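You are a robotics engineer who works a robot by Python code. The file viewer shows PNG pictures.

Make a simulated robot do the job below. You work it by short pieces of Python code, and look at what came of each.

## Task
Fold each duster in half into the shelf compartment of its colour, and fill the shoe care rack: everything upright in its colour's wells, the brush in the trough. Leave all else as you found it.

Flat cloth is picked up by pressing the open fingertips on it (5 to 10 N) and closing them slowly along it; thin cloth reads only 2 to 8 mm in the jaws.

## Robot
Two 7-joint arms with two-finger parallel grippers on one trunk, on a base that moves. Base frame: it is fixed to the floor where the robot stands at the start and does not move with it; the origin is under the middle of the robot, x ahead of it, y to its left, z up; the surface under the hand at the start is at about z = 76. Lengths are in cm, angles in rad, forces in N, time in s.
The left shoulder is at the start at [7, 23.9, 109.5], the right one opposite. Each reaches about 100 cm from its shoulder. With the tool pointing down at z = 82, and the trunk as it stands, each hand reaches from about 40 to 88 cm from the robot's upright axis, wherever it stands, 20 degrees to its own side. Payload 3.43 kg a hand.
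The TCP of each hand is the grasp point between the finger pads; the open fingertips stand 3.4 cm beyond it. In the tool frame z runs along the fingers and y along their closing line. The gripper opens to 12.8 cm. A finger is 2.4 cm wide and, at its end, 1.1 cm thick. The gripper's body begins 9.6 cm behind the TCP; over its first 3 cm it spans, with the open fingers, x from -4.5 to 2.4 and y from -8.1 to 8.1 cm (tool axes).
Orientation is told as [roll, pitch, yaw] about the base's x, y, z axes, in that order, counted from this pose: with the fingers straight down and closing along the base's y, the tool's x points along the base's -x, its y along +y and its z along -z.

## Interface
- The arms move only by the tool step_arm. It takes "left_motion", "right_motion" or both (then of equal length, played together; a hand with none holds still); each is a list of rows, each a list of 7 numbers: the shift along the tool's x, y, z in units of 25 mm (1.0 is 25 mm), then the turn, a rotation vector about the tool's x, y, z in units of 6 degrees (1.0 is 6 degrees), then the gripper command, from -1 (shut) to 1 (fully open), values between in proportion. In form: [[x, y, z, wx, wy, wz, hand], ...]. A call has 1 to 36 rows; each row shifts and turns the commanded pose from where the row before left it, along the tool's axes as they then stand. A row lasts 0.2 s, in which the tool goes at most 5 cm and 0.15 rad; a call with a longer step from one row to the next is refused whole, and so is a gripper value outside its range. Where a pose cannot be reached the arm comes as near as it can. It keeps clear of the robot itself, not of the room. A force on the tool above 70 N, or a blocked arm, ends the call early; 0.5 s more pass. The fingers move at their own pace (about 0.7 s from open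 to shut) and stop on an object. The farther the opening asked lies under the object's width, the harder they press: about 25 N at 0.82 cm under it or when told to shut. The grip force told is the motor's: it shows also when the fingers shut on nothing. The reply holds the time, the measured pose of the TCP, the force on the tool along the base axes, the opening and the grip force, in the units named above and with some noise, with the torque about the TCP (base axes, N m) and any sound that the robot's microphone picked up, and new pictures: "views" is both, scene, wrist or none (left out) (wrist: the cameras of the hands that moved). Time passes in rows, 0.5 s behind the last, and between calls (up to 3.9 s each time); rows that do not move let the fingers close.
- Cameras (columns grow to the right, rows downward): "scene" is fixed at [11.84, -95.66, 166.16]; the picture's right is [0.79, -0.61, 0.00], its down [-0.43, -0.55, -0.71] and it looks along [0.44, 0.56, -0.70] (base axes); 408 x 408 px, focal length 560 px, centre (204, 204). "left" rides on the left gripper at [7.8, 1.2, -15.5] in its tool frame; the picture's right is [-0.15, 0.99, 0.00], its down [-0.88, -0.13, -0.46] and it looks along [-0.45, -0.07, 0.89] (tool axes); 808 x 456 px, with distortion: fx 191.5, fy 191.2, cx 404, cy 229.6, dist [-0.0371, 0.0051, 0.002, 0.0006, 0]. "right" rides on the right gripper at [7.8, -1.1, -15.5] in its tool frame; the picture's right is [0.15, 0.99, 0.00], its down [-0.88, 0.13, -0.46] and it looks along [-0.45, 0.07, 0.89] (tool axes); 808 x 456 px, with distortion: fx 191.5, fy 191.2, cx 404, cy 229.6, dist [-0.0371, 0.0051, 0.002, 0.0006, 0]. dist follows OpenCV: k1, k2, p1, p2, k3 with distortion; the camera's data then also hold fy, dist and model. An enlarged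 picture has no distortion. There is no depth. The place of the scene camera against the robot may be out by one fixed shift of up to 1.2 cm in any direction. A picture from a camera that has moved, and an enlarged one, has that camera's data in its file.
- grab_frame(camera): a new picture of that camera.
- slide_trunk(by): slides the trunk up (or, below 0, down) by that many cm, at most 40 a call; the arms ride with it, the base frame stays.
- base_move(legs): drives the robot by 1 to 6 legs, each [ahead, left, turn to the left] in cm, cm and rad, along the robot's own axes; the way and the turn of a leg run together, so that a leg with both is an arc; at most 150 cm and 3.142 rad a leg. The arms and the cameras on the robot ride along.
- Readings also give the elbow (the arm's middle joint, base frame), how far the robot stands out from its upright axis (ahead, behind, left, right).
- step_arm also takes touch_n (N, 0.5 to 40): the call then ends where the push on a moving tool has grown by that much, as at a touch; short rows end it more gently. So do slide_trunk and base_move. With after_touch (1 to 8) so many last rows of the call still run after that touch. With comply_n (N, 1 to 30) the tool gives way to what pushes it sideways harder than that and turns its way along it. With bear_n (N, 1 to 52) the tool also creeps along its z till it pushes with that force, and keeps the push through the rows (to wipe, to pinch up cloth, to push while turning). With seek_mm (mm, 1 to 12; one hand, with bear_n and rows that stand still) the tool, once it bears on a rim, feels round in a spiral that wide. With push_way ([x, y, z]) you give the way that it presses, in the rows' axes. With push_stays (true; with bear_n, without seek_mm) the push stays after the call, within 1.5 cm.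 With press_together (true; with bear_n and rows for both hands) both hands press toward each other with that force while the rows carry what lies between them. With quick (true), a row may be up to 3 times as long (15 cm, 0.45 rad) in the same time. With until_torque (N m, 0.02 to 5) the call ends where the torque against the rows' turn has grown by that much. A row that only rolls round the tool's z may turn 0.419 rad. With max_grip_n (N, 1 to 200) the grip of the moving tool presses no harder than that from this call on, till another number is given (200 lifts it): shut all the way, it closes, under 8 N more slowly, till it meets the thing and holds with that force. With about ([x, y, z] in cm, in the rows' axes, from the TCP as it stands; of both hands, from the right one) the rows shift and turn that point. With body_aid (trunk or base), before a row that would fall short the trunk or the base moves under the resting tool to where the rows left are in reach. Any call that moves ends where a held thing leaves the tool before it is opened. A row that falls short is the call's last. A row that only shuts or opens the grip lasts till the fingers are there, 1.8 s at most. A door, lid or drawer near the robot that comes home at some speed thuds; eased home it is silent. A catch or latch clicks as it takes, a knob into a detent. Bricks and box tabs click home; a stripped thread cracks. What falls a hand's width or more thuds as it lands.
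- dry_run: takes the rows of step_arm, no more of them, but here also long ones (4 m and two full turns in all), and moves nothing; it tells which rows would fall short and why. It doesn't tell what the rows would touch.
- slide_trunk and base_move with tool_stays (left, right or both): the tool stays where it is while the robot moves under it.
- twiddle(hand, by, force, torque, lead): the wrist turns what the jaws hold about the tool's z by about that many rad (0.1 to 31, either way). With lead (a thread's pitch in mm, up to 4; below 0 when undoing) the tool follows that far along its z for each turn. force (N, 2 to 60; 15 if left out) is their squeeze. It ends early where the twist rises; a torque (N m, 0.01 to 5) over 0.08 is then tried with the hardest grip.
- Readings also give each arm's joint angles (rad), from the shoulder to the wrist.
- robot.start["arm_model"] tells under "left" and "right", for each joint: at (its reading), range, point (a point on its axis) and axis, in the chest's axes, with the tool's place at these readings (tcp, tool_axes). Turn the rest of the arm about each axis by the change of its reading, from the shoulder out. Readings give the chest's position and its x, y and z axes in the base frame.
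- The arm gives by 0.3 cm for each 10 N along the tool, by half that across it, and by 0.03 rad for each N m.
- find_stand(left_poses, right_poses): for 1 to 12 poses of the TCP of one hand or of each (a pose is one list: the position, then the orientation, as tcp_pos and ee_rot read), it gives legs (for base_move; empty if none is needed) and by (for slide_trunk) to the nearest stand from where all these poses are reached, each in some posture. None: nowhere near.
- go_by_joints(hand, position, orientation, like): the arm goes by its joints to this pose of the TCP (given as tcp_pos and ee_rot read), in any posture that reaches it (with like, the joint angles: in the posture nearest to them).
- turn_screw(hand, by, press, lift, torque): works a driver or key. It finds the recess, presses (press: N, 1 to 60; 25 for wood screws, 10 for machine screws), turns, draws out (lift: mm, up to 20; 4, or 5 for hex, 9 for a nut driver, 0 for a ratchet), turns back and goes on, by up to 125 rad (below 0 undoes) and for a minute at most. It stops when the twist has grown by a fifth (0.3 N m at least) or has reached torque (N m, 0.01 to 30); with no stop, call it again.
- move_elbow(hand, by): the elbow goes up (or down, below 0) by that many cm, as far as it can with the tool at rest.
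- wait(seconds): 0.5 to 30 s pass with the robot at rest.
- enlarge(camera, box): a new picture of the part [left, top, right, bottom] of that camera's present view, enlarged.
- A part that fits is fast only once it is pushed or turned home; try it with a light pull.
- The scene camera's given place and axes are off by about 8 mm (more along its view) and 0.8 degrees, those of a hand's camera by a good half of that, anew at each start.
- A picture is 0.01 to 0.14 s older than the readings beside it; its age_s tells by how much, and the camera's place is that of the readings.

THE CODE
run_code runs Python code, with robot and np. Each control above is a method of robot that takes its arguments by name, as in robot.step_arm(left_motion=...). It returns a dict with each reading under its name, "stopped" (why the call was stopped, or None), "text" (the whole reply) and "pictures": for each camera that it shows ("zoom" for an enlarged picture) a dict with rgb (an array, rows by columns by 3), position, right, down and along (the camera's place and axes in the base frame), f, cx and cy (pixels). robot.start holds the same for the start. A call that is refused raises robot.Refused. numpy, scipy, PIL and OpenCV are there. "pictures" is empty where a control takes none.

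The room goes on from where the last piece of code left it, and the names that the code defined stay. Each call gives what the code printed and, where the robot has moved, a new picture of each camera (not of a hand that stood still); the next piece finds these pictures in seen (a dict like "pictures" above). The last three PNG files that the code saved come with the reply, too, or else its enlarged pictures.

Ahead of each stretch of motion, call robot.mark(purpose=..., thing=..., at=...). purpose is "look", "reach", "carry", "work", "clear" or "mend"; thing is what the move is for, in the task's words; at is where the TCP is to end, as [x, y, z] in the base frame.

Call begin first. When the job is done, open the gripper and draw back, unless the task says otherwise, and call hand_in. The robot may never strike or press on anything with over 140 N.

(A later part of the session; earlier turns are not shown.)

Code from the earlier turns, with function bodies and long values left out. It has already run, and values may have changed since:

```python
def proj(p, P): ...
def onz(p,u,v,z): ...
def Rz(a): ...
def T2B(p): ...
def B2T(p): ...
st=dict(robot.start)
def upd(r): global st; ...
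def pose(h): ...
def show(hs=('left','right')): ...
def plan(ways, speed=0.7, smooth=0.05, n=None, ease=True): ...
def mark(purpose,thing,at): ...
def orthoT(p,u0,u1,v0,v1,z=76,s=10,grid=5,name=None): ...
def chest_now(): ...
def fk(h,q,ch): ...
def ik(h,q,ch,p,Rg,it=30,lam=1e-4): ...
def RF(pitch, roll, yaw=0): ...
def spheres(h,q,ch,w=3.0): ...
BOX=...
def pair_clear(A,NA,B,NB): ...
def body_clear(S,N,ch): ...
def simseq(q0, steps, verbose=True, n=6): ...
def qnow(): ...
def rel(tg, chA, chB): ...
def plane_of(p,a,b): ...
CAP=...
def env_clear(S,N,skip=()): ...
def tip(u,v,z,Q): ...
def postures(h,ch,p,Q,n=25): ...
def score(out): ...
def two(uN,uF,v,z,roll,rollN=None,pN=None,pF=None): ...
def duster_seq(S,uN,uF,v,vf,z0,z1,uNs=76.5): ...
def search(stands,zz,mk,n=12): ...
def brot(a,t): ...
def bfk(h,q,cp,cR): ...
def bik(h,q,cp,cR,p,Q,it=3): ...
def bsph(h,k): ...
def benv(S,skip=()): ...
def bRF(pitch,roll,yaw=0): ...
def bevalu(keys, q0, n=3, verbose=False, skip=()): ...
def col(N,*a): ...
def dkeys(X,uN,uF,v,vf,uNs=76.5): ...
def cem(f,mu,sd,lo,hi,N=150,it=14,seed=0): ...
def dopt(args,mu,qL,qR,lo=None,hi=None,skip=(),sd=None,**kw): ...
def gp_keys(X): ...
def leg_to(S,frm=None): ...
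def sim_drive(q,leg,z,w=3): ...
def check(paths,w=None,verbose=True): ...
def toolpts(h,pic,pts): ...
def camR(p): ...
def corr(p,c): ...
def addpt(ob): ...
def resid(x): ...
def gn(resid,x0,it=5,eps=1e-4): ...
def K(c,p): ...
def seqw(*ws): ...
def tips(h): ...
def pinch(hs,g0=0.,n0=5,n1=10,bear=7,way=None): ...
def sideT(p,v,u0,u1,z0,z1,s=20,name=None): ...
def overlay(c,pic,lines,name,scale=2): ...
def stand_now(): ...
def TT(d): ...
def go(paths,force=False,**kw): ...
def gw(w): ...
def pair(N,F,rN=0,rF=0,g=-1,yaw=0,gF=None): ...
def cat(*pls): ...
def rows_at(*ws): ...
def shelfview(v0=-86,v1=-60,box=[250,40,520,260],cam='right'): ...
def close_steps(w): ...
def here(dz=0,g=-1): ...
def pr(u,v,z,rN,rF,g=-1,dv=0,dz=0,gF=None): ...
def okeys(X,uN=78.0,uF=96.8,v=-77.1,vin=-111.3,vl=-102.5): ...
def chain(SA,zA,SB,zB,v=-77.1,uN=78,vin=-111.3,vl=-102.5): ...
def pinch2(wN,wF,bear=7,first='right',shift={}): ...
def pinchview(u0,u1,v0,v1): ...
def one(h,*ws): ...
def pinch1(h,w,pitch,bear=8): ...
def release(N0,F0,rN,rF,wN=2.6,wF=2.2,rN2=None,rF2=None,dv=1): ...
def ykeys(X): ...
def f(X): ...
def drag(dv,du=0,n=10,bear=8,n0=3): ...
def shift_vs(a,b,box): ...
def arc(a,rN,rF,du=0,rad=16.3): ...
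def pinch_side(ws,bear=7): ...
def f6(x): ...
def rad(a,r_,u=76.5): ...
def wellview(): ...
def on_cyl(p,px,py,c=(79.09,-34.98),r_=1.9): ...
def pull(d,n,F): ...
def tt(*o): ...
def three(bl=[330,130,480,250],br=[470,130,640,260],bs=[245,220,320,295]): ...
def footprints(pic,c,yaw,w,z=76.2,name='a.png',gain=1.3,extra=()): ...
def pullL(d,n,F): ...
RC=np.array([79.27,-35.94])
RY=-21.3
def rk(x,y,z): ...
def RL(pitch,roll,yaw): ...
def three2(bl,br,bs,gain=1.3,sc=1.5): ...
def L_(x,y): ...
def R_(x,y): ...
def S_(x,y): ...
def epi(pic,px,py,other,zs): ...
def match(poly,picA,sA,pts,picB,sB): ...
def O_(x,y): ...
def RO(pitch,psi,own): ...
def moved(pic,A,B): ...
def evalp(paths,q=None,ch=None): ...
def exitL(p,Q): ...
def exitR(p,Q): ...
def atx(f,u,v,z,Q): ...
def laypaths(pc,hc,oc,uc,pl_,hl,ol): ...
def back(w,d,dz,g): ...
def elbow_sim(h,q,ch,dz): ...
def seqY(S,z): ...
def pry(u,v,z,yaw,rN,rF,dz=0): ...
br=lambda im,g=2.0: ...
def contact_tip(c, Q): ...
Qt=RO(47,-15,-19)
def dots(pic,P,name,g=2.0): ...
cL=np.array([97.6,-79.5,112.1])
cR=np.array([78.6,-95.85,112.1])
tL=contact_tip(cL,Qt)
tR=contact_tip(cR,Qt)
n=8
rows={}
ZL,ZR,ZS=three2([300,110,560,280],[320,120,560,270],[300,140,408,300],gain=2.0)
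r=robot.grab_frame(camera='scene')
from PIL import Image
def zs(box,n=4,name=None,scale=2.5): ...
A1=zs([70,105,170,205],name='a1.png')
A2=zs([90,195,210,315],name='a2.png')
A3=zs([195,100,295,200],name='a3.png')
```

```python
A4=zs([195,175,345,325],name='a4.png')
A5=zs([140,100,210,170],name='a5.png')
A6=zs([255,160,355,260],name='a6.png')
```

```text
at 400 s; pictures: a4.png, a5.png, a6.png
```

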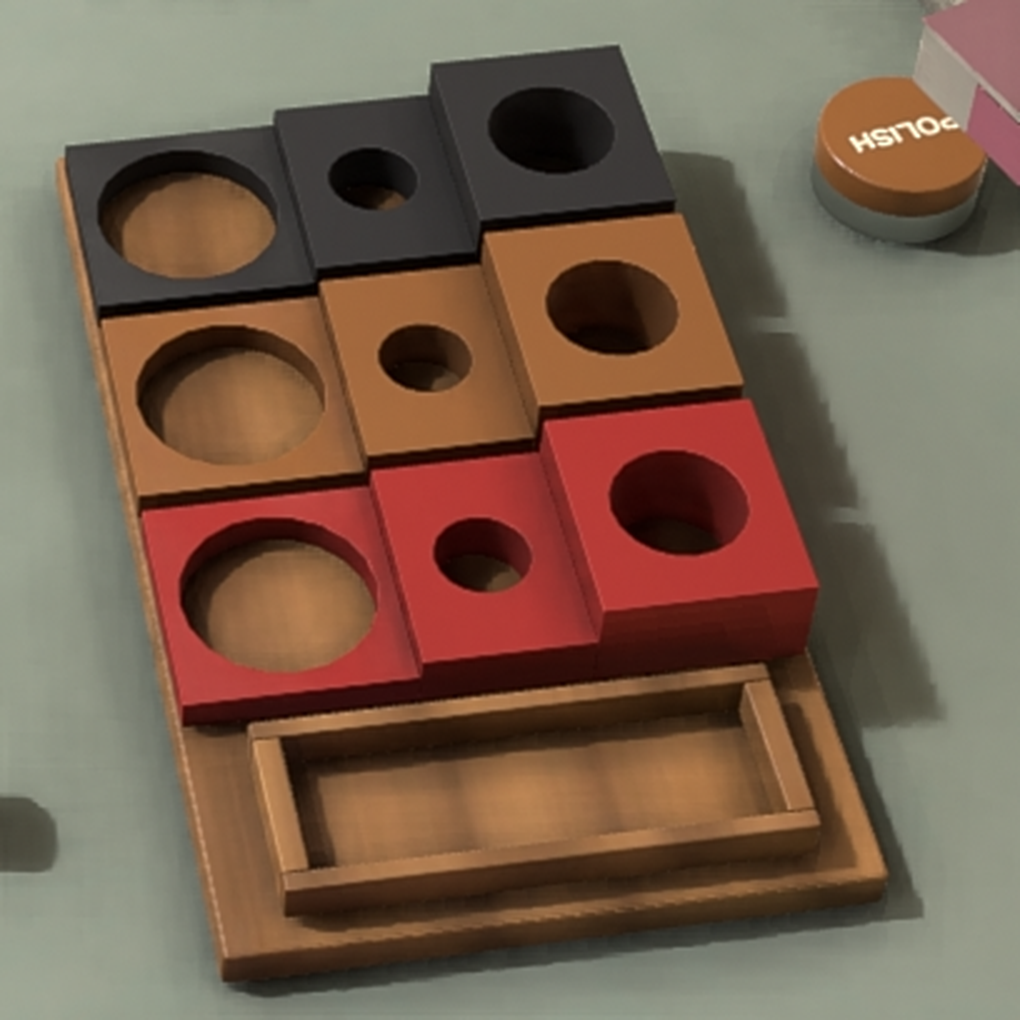

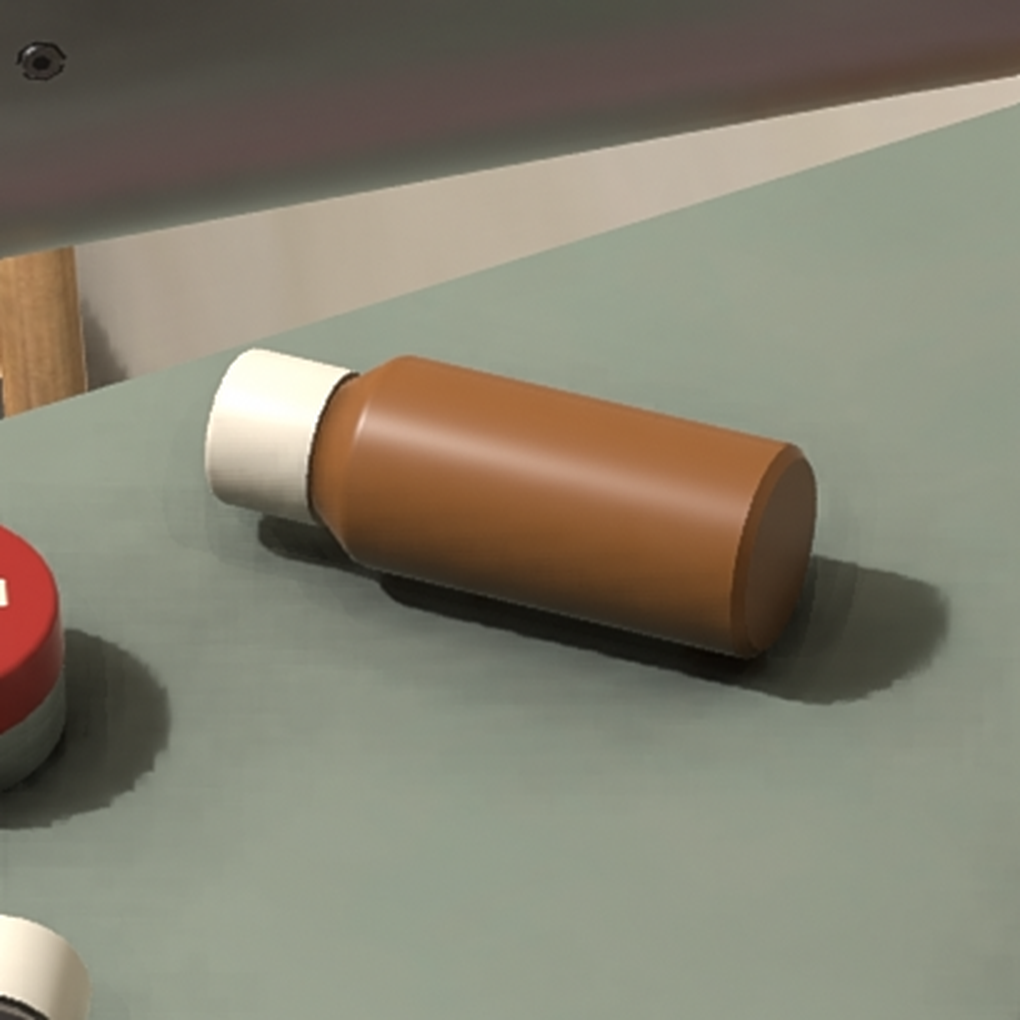

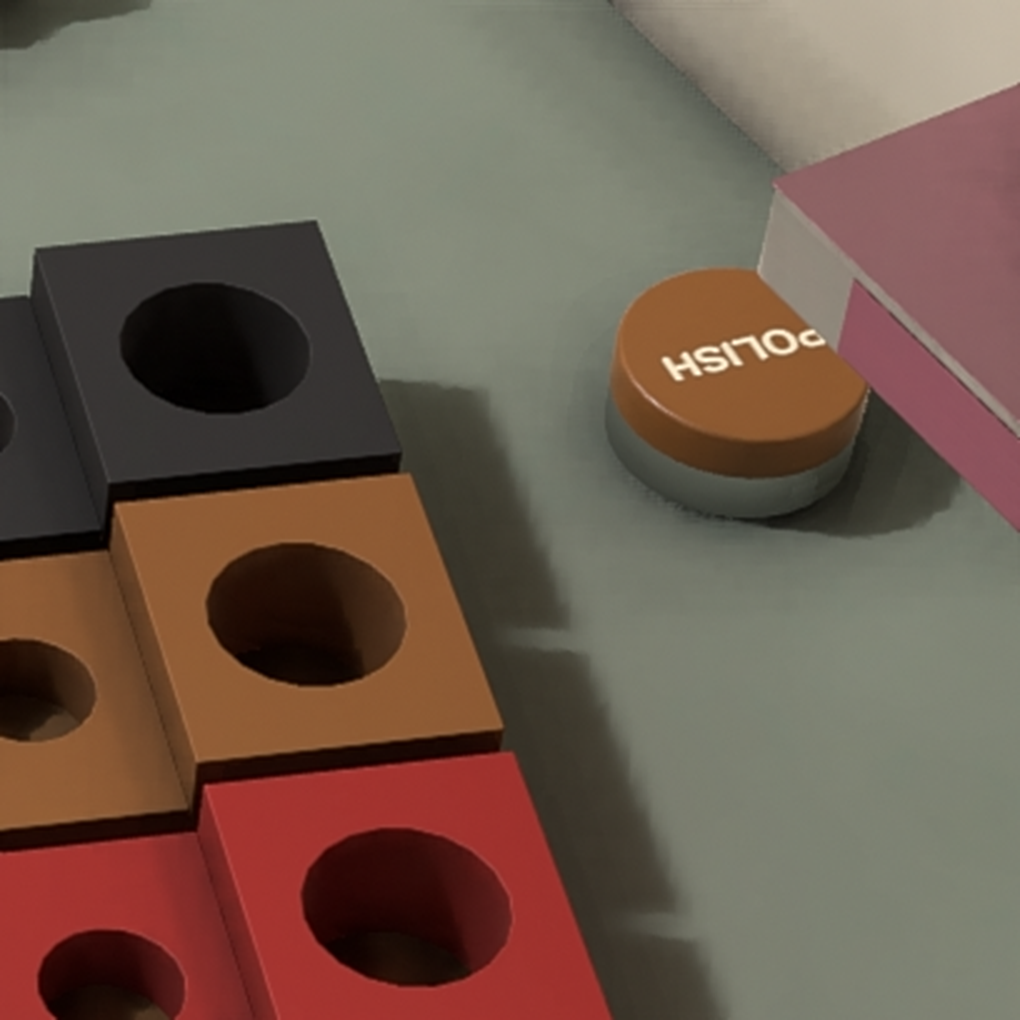

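```python
from scipy.optimize import least_squares
from scipy.ndimage import map_coordinates, gaussian_filter
from PIL import ImageDraw
def D2(x,y,s=2.5): return ((x+.5)/s-.5,(y+.5)/s-.5)
def oz(P,x,y,z,s=2.5): return B2T(onz(P,*D2(x,y,s),z))
def pj(P,X): return proj(P,T2B(X))
def edge_snap(P,pts,nrm,rad=4,sig=0.8):
    im=gaussian_filter(P['rgb'].astype(float),(sig,sig,0)); ts=np.arange(-rad,rad+.01,.25)
    S=pts[:,None]+ts[None,:,None]*nrm[:,None]
    v=np.stack([map_coordinates(im[...,c],[S[...,1],S[...,0]],order=1,mode='nearest') for c in range(3)],-1)
    g=np.linalg.norm(np.gradient(v,axis=1),axis=2)*np.exp(-(ts/(1.5*rad))**2); i=g.argmax(1)
    return ts[i],g.max(1)
def circ(c,r,n=48):
    a=np.linspace(0,2*np.pi,n,endpoint=False); return np.asarray(c,float)+r*np.c_[np.cos(a),np.sin(a),0*a]
def fit_circle(P,c,r,rads=(6,3,2),keep=None):
    x=np.array([c[0],c[1],r]); z=c[2]
    for rad in rads:
        p=pj(P,circ([x[0],x[1],z],x[2])); t=np.roll(p,-1,0)-np.roll(p,1,0); n=np.c_[t[:,1],-t[:,0]]; n/=np.linalg.norm(n,axis=1)[:,None]
        d,g=edge_snap(P,p,n,rad); tg=p+d[:,None]*n; w=np.sqrt(np.minimum(g/np.median(g),1))
        if keep is not None: w=w*keep(p)
        s=least_squares(lambda y:w*((pj(P,circ([y[0],y[1],z],y[2]))-tg)*n).sum(1),x,loss='soft_l1',f_scale=.4); x=s.x
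    return x,np.median(np.abs(s.fun))
W0={('black','b'):(551,130,80.5,2.1),('brown','b'):(612,307,80.5,2.1),('red','b'):(679,502,80.5,2.1),('black','d'):(373,179,79,1.5),('brown','d'):(425,358,79,1.5),('red','d'):(482,555,79,1.5),('black','t'):(188,214,78.3,3),('brown','t'):(231,395,78.3,3),('red','t'):(279,595,78.3,3)}
WELL={}
im=Image.fromarray(A4['rgb']).resize((1020,1020),Image.LANCZOS); dr=ImageDraw.Draw(im)
for k,(x,y,z,r) in W0.items():
    X,e=fit_circle(A4,oz(A4,x,y,z),r); WELL[k]=np.r_[X[:2],z,X[2]]
    print(k,X.round(2),round(e,2), 'rack coords',(Rz(np.radians(-RY))[:2,:2]@(X[:2]-RC)).round(2))
    for p in pj(A4,circ([X[0],X[1],z],X[2])): q=(p+.5)*2.5-.5; dr.ellipse([q[0]-1,q[1]-1,q[0]+1,q[1]+1],fill='yellow')
im.save('a4.png')
for nm,pts,z in [('bott',[(431,64),(619,46),(674,202),(480,221),(483,233),(682,214),(742,384),(538,406),(544,422),(751,400),(818,586),(604,611)],80.5),('daub',[(274,112),(316,271),(320,281),(368,459),(371,472),(421,663)],79),('tin',[(66,146),(99,306),(103,319),(139,497),(142,511),(183,707)],78.3),('base top',[(222,958),(887,876)],77.3),('base bot',[(225,980),(886,897)],76),('trough',[(248,726),(766,665),(819,826),(285,891),(278,737),(307,870),(742,684),(789,810)],78.6)]:
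    print(nm,[(Rz(np.radians(-RY))[:2,:2]@(oz(A4,*p,z)[:2]-RC)).round(2).tolist() for p in pts])
```

```text
('black', 'b') [ 84.5  -21.01   2.03] 0.02 rack coords [-0.55 15.81]
('brown', 'b') [ 81.79 -28.56   2.03] 0.02 rack coords [-0.33  7.79]
('red', 'b') [ 79.06 -36.12   2.04] 0.03 rack coords [-0.13 -0.24]
('black', 'd') [ 79.1  -18.93   1.42] 0.13 rack coords [-6.34 15.78]
('brown', 'd') [ 76.37 -26.51   1.44] 0.04 rack coords [-6.12  7.73]
('red', 'd') [ 73.65 -34.08   1.43] 0.03 rack coords [-5.91 -0.31]
('black', 't') [ 73.34 -16.86   2.94] 0.18 rack coords [-12.46  15.62]
('brown', 't') [ 70.62 -24.43   2.93] 0.02 rack coords [-12.24   7.58]
('red', 't') [ 67.89 -32.01   2.94] 0.03 rack coords [-12.03  -0.47]
bott [[-3.81, 19.37], [2.54, 19.49], [2.65, 12.07], [-3.64, 11.97], [-3.65, 11.43], [2.78, 11.51], [2.88, 4.13], [-3.45, 3.99], [-3.41, 3.34], [2.99, 3.46], [3.13, -3.86], [-3.21, -4.02]]
daub [[-9.02, 19.27], [-8.85, 11.84], [-8.8, 11.39], [-8.6, 3.8], [-8.61, 3.28], [-8.46, -4.1]]
tin [[-15.98, 19.21], [-15.81, 11.81], [-15.76, 11.23], [-15.61, 3.73], [-15.6, 3.17], [-15.41, -4.32]]
base top [[-15.43, -12.25], [3.46, -11.79]]
base bot [[-15.29, -12.11], [3.68, -11.61]]
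trough [[-13.7, -5.44], [1.54, -5.06], [1.59, -10.79], [-13.56, -11.16], [-12.91, -5.93], [-12.84, -10.55], [0.68, -5.66], [0.9, -10.16]]
at 400 s; pictures: a4.png
```

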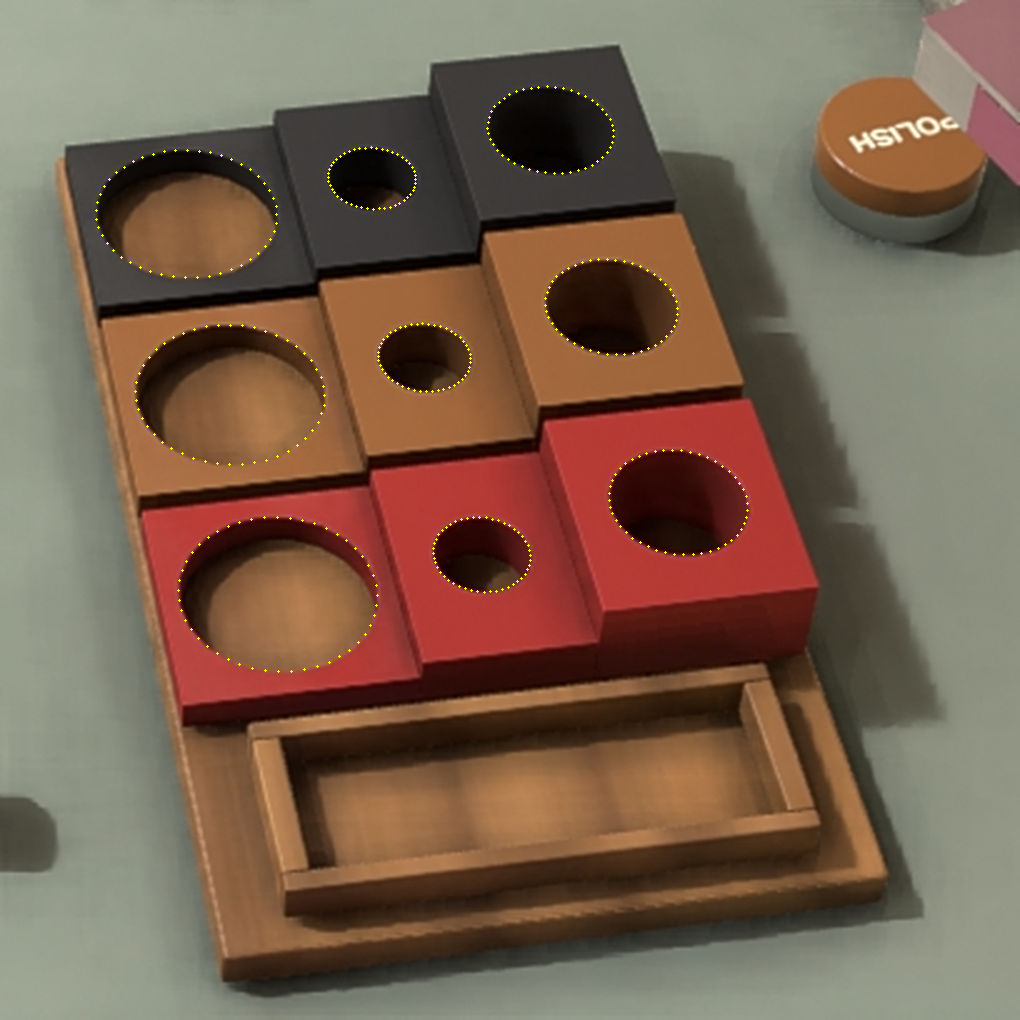

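```python
import cv2
from scipy.spatial import ConvexHull
def frame_ax(a):
    a=a/np.linalg.norm(a); e1=np.cross(a,[0,0,1.]) if abs(a[2])<.9 else np.cross(a,[1.,0,0]); e1/=np.linalg.norm(e1); return a,e1,np.cross(a,e1)
ANG=np.linspace(0,2*np.pi,64,endpoint=False)
def pieces_pts(o,a,pieces):
    a,e1,e2=frame_ax(a); out=[]
    for prof in pieces:
        out.append(np.vstack([o+s*a+r*(np.cos(ANG)[:,None]*e1+np.sin(ANG)[:,None]*e2) for s,r in prof]))
    return out
def hulls(P,PP):
    H=[]
    for X in PP:
        p=pj(P,X); h=ConvexHull(p); H.append((p[h.vertices],h.equations))
    return H
def sdist(H,p): return np.min([ (p@eq[:,:2].T+eq[:,2]).max(1) for _,eq in H],0)
def outline(H,step=2.):
    pts=[];nr=[]
    for i,(v,eq) in enumerate(H):
        w=np.vstack([v,v[:1]]); s=np.r_[0,np.cumsum(np.linalg.norm(np.diff(w,axis=0),axis=1))]; t=np.arange(0,s[-1],step)
        p=np.c_[np.interp(t,s,w[:,0]),np.interp(t,s,w[:,1])]; n=eq[(p@eq[:,:2].T+eq[:,2]).argmax(1),:2]
        o=[h for j,h in enumerate(H) if j!=i]; m=sdist(o,p)>1.5 if o else np.ones(len(p),bool)
        pts.append(p[m]);nr.append(n[m])
    return np.vstack(pts),np.vstack(nr)
def fit_model(views,model,x0,rads=(7,4,2.5,2),prior=None,keeps=None):
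    x=np.array(x0,float)
    for rad in rads:
        T=[]
        for i,P in enumerate(views):
            p,n=outline(hulls(P,model(x))); d,g=edge_snap(P,p,n,rad); w=np.sqrt(np.minimum(g/np.median(g),1))
            hh,ww=P['rgb'].shape[:2]; w*=(p[:,0]>2)&(p[:,1]>2)&(p[:,0]<ww-3)&(p[:,1]<hh-3)
            if keeps and keeps[i] is not None: w=w*keeps[i](p)
            T.append((p+d[:,None]*n,w))
        def res(y):
            M=model(y); r=[w*sdist(hulls(P,M),t) for P,(t,w) in zip(views,T)]
            if prior is not None: r.append(prior(y))
            return np.concatenate(r)
        s=least_squares(res,x,loss='soft_l1',f_scale=.4,diff_step=None,x_scale=1.0); x=s.x
    return x,float(np.median(np.abs(s.fun)))
def overlay(P,Ms,name,s=2.5,gain=1.0):
    im=Image.fromarray(np.clip(P['rgb']*gain,0,255).astype(np.uint8)); im=im.resize((int(im.width*s),int(im.height*s)),Image.LANCZOS); dr=ImageDraw.Draw(im)
    for M in Ms:
        for p in outline(hulls(P,M),3.)[0]: q=(p+.5)*s-.5; dr.ellipse([q[0]-1,q[1]-1,q[0]+1,q[1]+1],fill='yellow')
    im.save(name)
def axv(yaw,el=0): return np.array([np.cos(yaw)*np.cos(el),np.sin(yaw)*np.cos(el),np.sin(el)])
def bottle_prof(R,L1,L2,L,rc): return [[(0,R-.13),(.15,R),(L1,R),(L2,rc)],[(L2,rc),(L-.1,rc),(L,rc-.1)]]
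def m_bottle(x): return pieces_pts(np.r_[x[:2],76+x[3]],axv(x[2]),bottle_prof(*x[3:8]))
def daub_prof(rh,L1,rc,L2,rs,L): return [[(0,rh-.12),(.12,rh),(L1,rh)],[(L1,rh),(L1+.35,rc),(L2,rc)],[(L2,rs),(L-.2,rs),(L,rs-.2)]]
def m_daub(x):
    rh,L1,rc=x[3:6]; el=np.arctan2(rc-rh,L1+.35-.12)
    return pieces_pts(np.r_[x[:2],76+rh/np.cos(el)-.12*np.sin(el)],axv(x[2],el),daub_prof(*x[3:9]))
def tin_prof(R,Hh): return [[(0,R-.2),(.15,R-.05),(Hh/2,R),(Hh-.1,R),(Hh,R-.1)]]
def m_tin(x): return pieces_pts(np.r_[x[:2],76],np.array([0,0,1.]),tin_prof(*x[2:4]))
IT={}
def ini(P,p0,p1,z0,z1):
    a=oz(P,*p0,z0); b=oz(P,*p1,z1); return [a[0],a[1],np.arctan2(*(b-a)[[1,0]])],np.linalg.norm(b-a)
for k,P,p0,p1 in [('red b',A3,(243,592),(654,527)),('brown b',A5,(778,552),(243,425)),('black b',A1,(643,932),(717,632))]:
    x0,L=ini(P,p0,p1,77.75,77.75); x,e=fit_model([P],m_bottle,x0+[1.75,7.0,7.7,L,1.3]); IT[k]=x; print(k,x.round(2),'yaw',np.degrees(x[2]).round(1),round(e,2))
for k,P,p0,p1 in [('black d',A2,(562,838),(877,815)),('red d',A2,(267,598),(153,380)),('brown d',A1,(160,546),(380,635))]:
    x0,L=ini(P,p0,p1,76.6,77.5); x,e=fit_model([P],m_daub,x0+[.62,4.3,1.2,5.5,1.15,L]); IT[k]=x; print(k,x.round(2),'yaw',np.degrees(x[2]).round(1),round(e,2))
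for k,P,p0,kp in [('red t',A1,(641,374),None),('black t',A3,(420,219),None),('brown t',A6,(742,354),lambda p:~((p[:,0]>290)&(p[:,1]<165)))]:
    a=oz(P,*p0,78.4); x,e=fit_model([P],m_tin,[a[0],a[1],2.65,2.4],keeps=[kp]); IT[k]=x; print(k,x.round(2),round(e,2))
overlay(A1,[m_bottle(IT['black b']),m_daub(IT['brown d']),m_tin(IT['red t']),m_bottle(IT['brown b'])],'a1.png')
overlay(A2,[m_daub(IT['black d']),m_daub(IT['red d'])],'a2.png')
overlay(A3,[m_bottle(IT['red b']),m_tin(IT['black t'])],'a3.png')
```

```text
red b [80.81 -1.7  -0.24  1.9   7.46  8.1  10.31  1.41] yaw -13.6 0.04
brown b [79.11  8.28  2.28  1.91  7.45  8.15 10.36  1.4 ] yaw 130.8 0.05
black b [57.19 -4.31  0.99  1.9   7.35  6.86 10.33  1.4 ] yaw 56.9 0.15
black d [ 50.82 -30.34  -0.49   0.69   4.5    1.28   5.72   1.24   7.49] yaw -28.1 0.15
red d [ 49.71 -63.52   1.61   0.52  47.54   1.38  47.89   1.27  50.36] yaw 92.5 0.0
brown d [52.49 14.68 -1.07  0.81  4.74  1.28  4.65  1.19  7.27] yaw -61.1 0.28
red t [64.69 13.33  2.76  2.73] 0.2
black t [91.72  8.43  2.75  2.73] 0.16
brown t [ 95.95 -25.13   2.76   2.69] 0.03
at 400 s; pictures: a1.png, a2.png, a3.png
```

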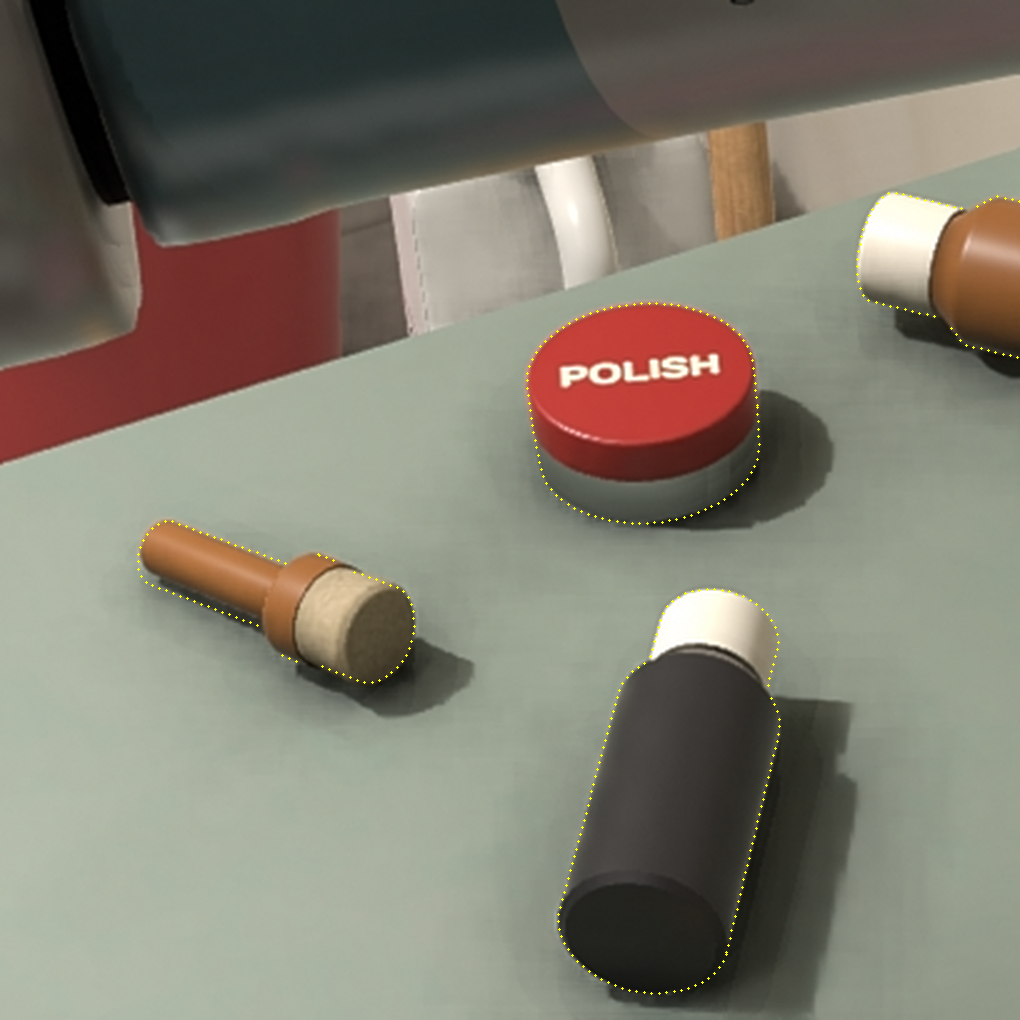

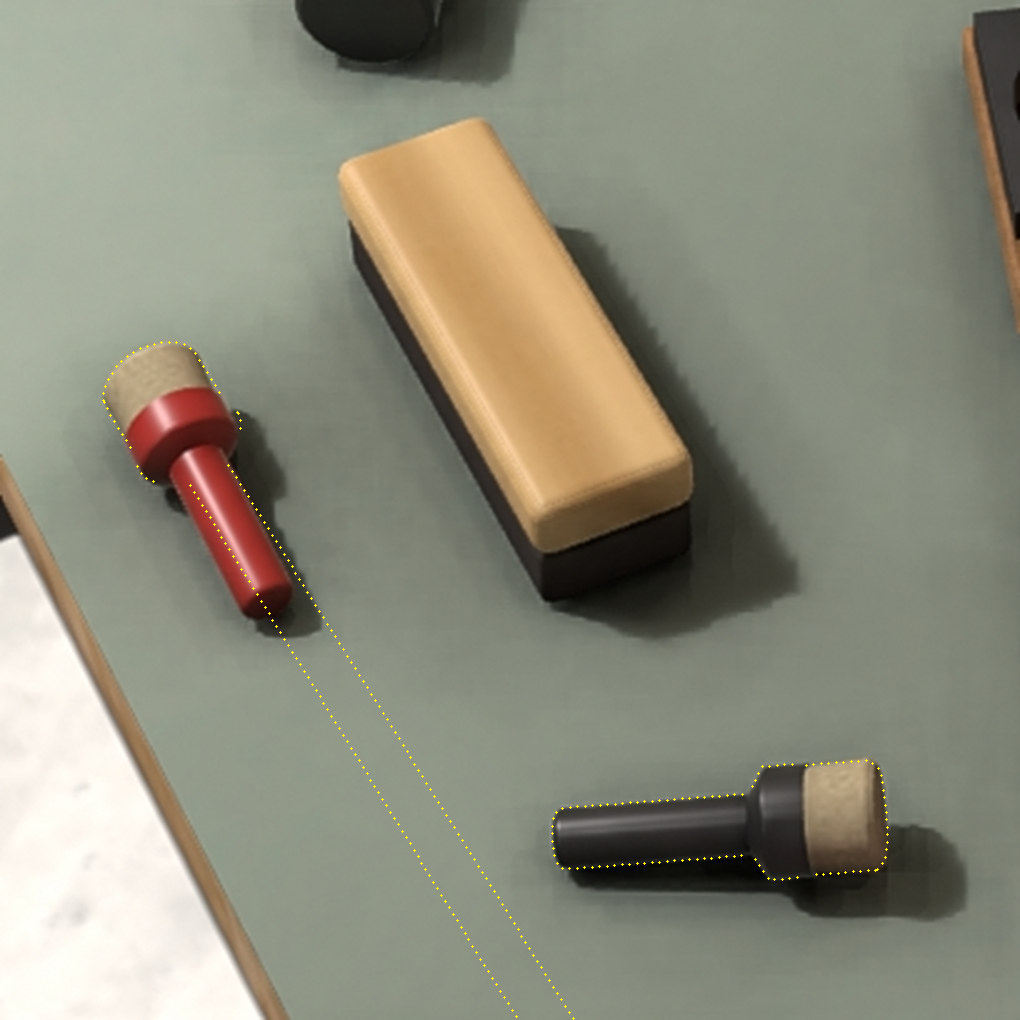

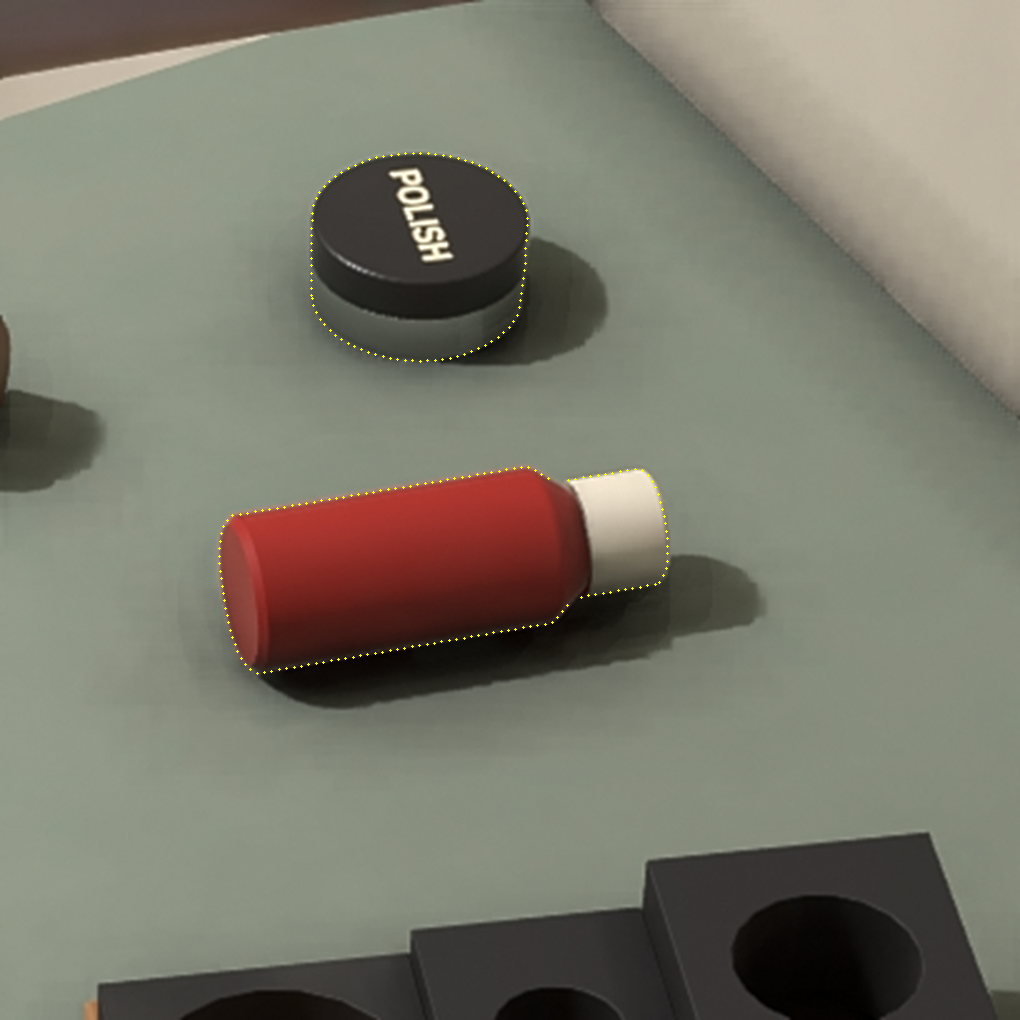

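```python
print(st['text'][:2500])
DP=[0.68,4.5,1.28,5.72,1.24,7.49]; BP=[1.9,7.45,8.12,10.33,1.4]
def m_bot3(x): return m_bottle(np.r_[x[:3],BP])
for el in (0,7):
    def m_d3(x):
        z0=76+(1.28 if el==0 else .68); return pieces_pts(np.r_[x[:2],z0],axv(x[2],np.radians(el)),daub_prof(*DP))
    for k,P,p0,p1 in [('black d',A2,(562,838),(877,815)),('red d',A2,(267,598),(153,380)),('brown d',A1,(160,546),(380,635))]:
        x0,L=ini(P,p0,p1,76.68 if el else 77.28,77.6 if el else 77.28); x,e=fit_model([P],m_d3,x0,rads=(3,2,2)); print(el,k,'L0',round(L,2),x.round(2),'yaw',np.degrees(x[2]).round(1),round(e,2)); IT[k,el]=x
for k,P in [('red b',A3),('brown b',A5),('black b',A1)]:
    x,e=fit_model([P],m_bot3,IT[k][:3],rads=(3,2)); IT[k]=x; print(k,x.round(2),np.degrees(x[2]).round(1),round(e,2))
def box_pts(c,yaw,L,W,z0,z1,r=.05,rt=0):
    pts=[]
    for z,ins in((z0,0),(z1-rt,0),(z1,rt)):
        for sx in(-1,1):
            for sy in(-1,1):
                for a in np.linspace(0,np.pi/2,4): pts.append([sx*(L/2-ins-r+r*np.cos(a)),sy*(W/2-ins-r+r*np.sin(a)),z])
    return np.array(pts)@Rz(yaw).T+np.r_[c[:2],0]
def m_brush(x): return [box_pts(x,x[2],x[3],x[4],76+x[5]*.5,76+x[5],.35,.25),box_pts(x,x[2],x[3]-x[6],x[4]-x[6],76,76+x[5]*.5,.15)]
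c=[oz(A2,*p,79.1) for p in[(340,165),(485,117),(692,458),(537,515)]]; print(np.round(c,2))
cc=np.mean(c,0); x,e=fit_model([A2],m_brush,[cc[0],cc[1],np.arctan2(*(c[0]+c[1]-c[2]-c[3])[[1,0]]),13,3.9,3.1,.3],rads=(4,2,2)); IT['brush']=x; print(x.round(2),np.degrees(x[2]),e)
overlay(A2,[m_brush(x),m_d3(IT['red d',7]),m_d3(IT['black d',7])],'a2.png')
A7=zs([215,255,335,325],name='a7.png',scale=2.5); print(A7['rgb'].shape)
A8=zs([145,258,215,328],name='a8.png',scale=2.5)
for h in('left','right'):
    p,Rr,pts,axs=fk(h,qnow()[h],chest_now()); print(np.linalg.norm(pts[3]-pts[1]),np.linalg.norm(pts[5]-pts[3]),np.linalg.norm(p-pts[5]))
```

```text
t: 400.0
left_tcp_pos: [83.18, -92.58, 117.74]
left_ee_rot: [0.331, -0.763, -0.908]
left_contact_force: [0.1, -0.4, -0.2]
left_ft_torque: [0.03, -0.03, 0.01]
left_grip_width: 0.0
left_gripper_force: 19.1
left_joint angles: [1.693, 0.545, -1.496, 1.11, 0.869, -1.356, 0.792]
left_elbow: [63.0, -51.67, 128.83]
right_tcp_pos: [57.08, -106.18, 117.68]
right_ee_rot: [0.332, -0.763, -0.896]
right_contact_force: [-0.7, -0.4, 0.2]
right_ft_torque: [0.01, -0.03, 0.03]
right_grip_width: 0.0
right_gripper_force: 19.8
right_joint angles: [1.445, 0.047, -0.941, 1.089, 0.859, -1.264, 0.656]
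right_elbow: [10.87, -93.18, 120.02]
left joints allow a turn about the tool's z of: [3.84, -3.316]
right joints allow a turn about the tool's z of: [2.793, -3.84]
trunk travel left (down, up): [-71.6, 22.4]
robot x, y, heading: [1.65, -38.59, -0.976]
stands out: [93.5, 29.9, 51.0, 31.8]
chest position: [2.45, -39.16, 123.61]
chest axes: [[0.5611, -0.8278, -0.0055], [0.8278, 0.5611, -0.0012], [0.0041, -0.0039, 1.0]]
0 black d L0 7.2 [ 50.63 -30.73  -0.4 ] yaw -22.8 0.17
0 red d L0 7.81 [ 47.51 -21.12   1.56] yaw 89.2 0.24
0 brown d L0 6.56 [52.39 14.37 -1.01] yaw -57.8 0.33
7 black d L0 7.3 [ 50.83 -30.32  -0.49] yaw -28.1 0.19
7 red d L0 7.1 [ 47.64 -20.68   1.58] yaw 90.8 0.25
7 brown d L0 7.45 [52.62 14.99 -1.11] yaw -63.8 0.24
red b [80.8  -1.7  -0.24] -13.6 0.01
brown b [79.1   8.3   2.28] 130.9 0.15
black b [57.19 -4.32  0.99] 56.9 0.19
[[ 54.09 -10.28  79.1 ]
 [ 58.05 -10.44  79.1 ]
 [ 57.73 -23.35  79.1 ]
 [ 53.71 -23.22  79.1 ]]
[ 56.   -16.84   1.55  13.42   3.84   3.23   0.33] 88.55938734791506 0.14520506420063323
(408, 408, 3)
42.9562186515253 33.820561091256465 23.600434498789436
42.96709965886684 33.812442593597346 23.60046175654545
at 400 s; pictures: a2.png, a7.png, a8.png
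```

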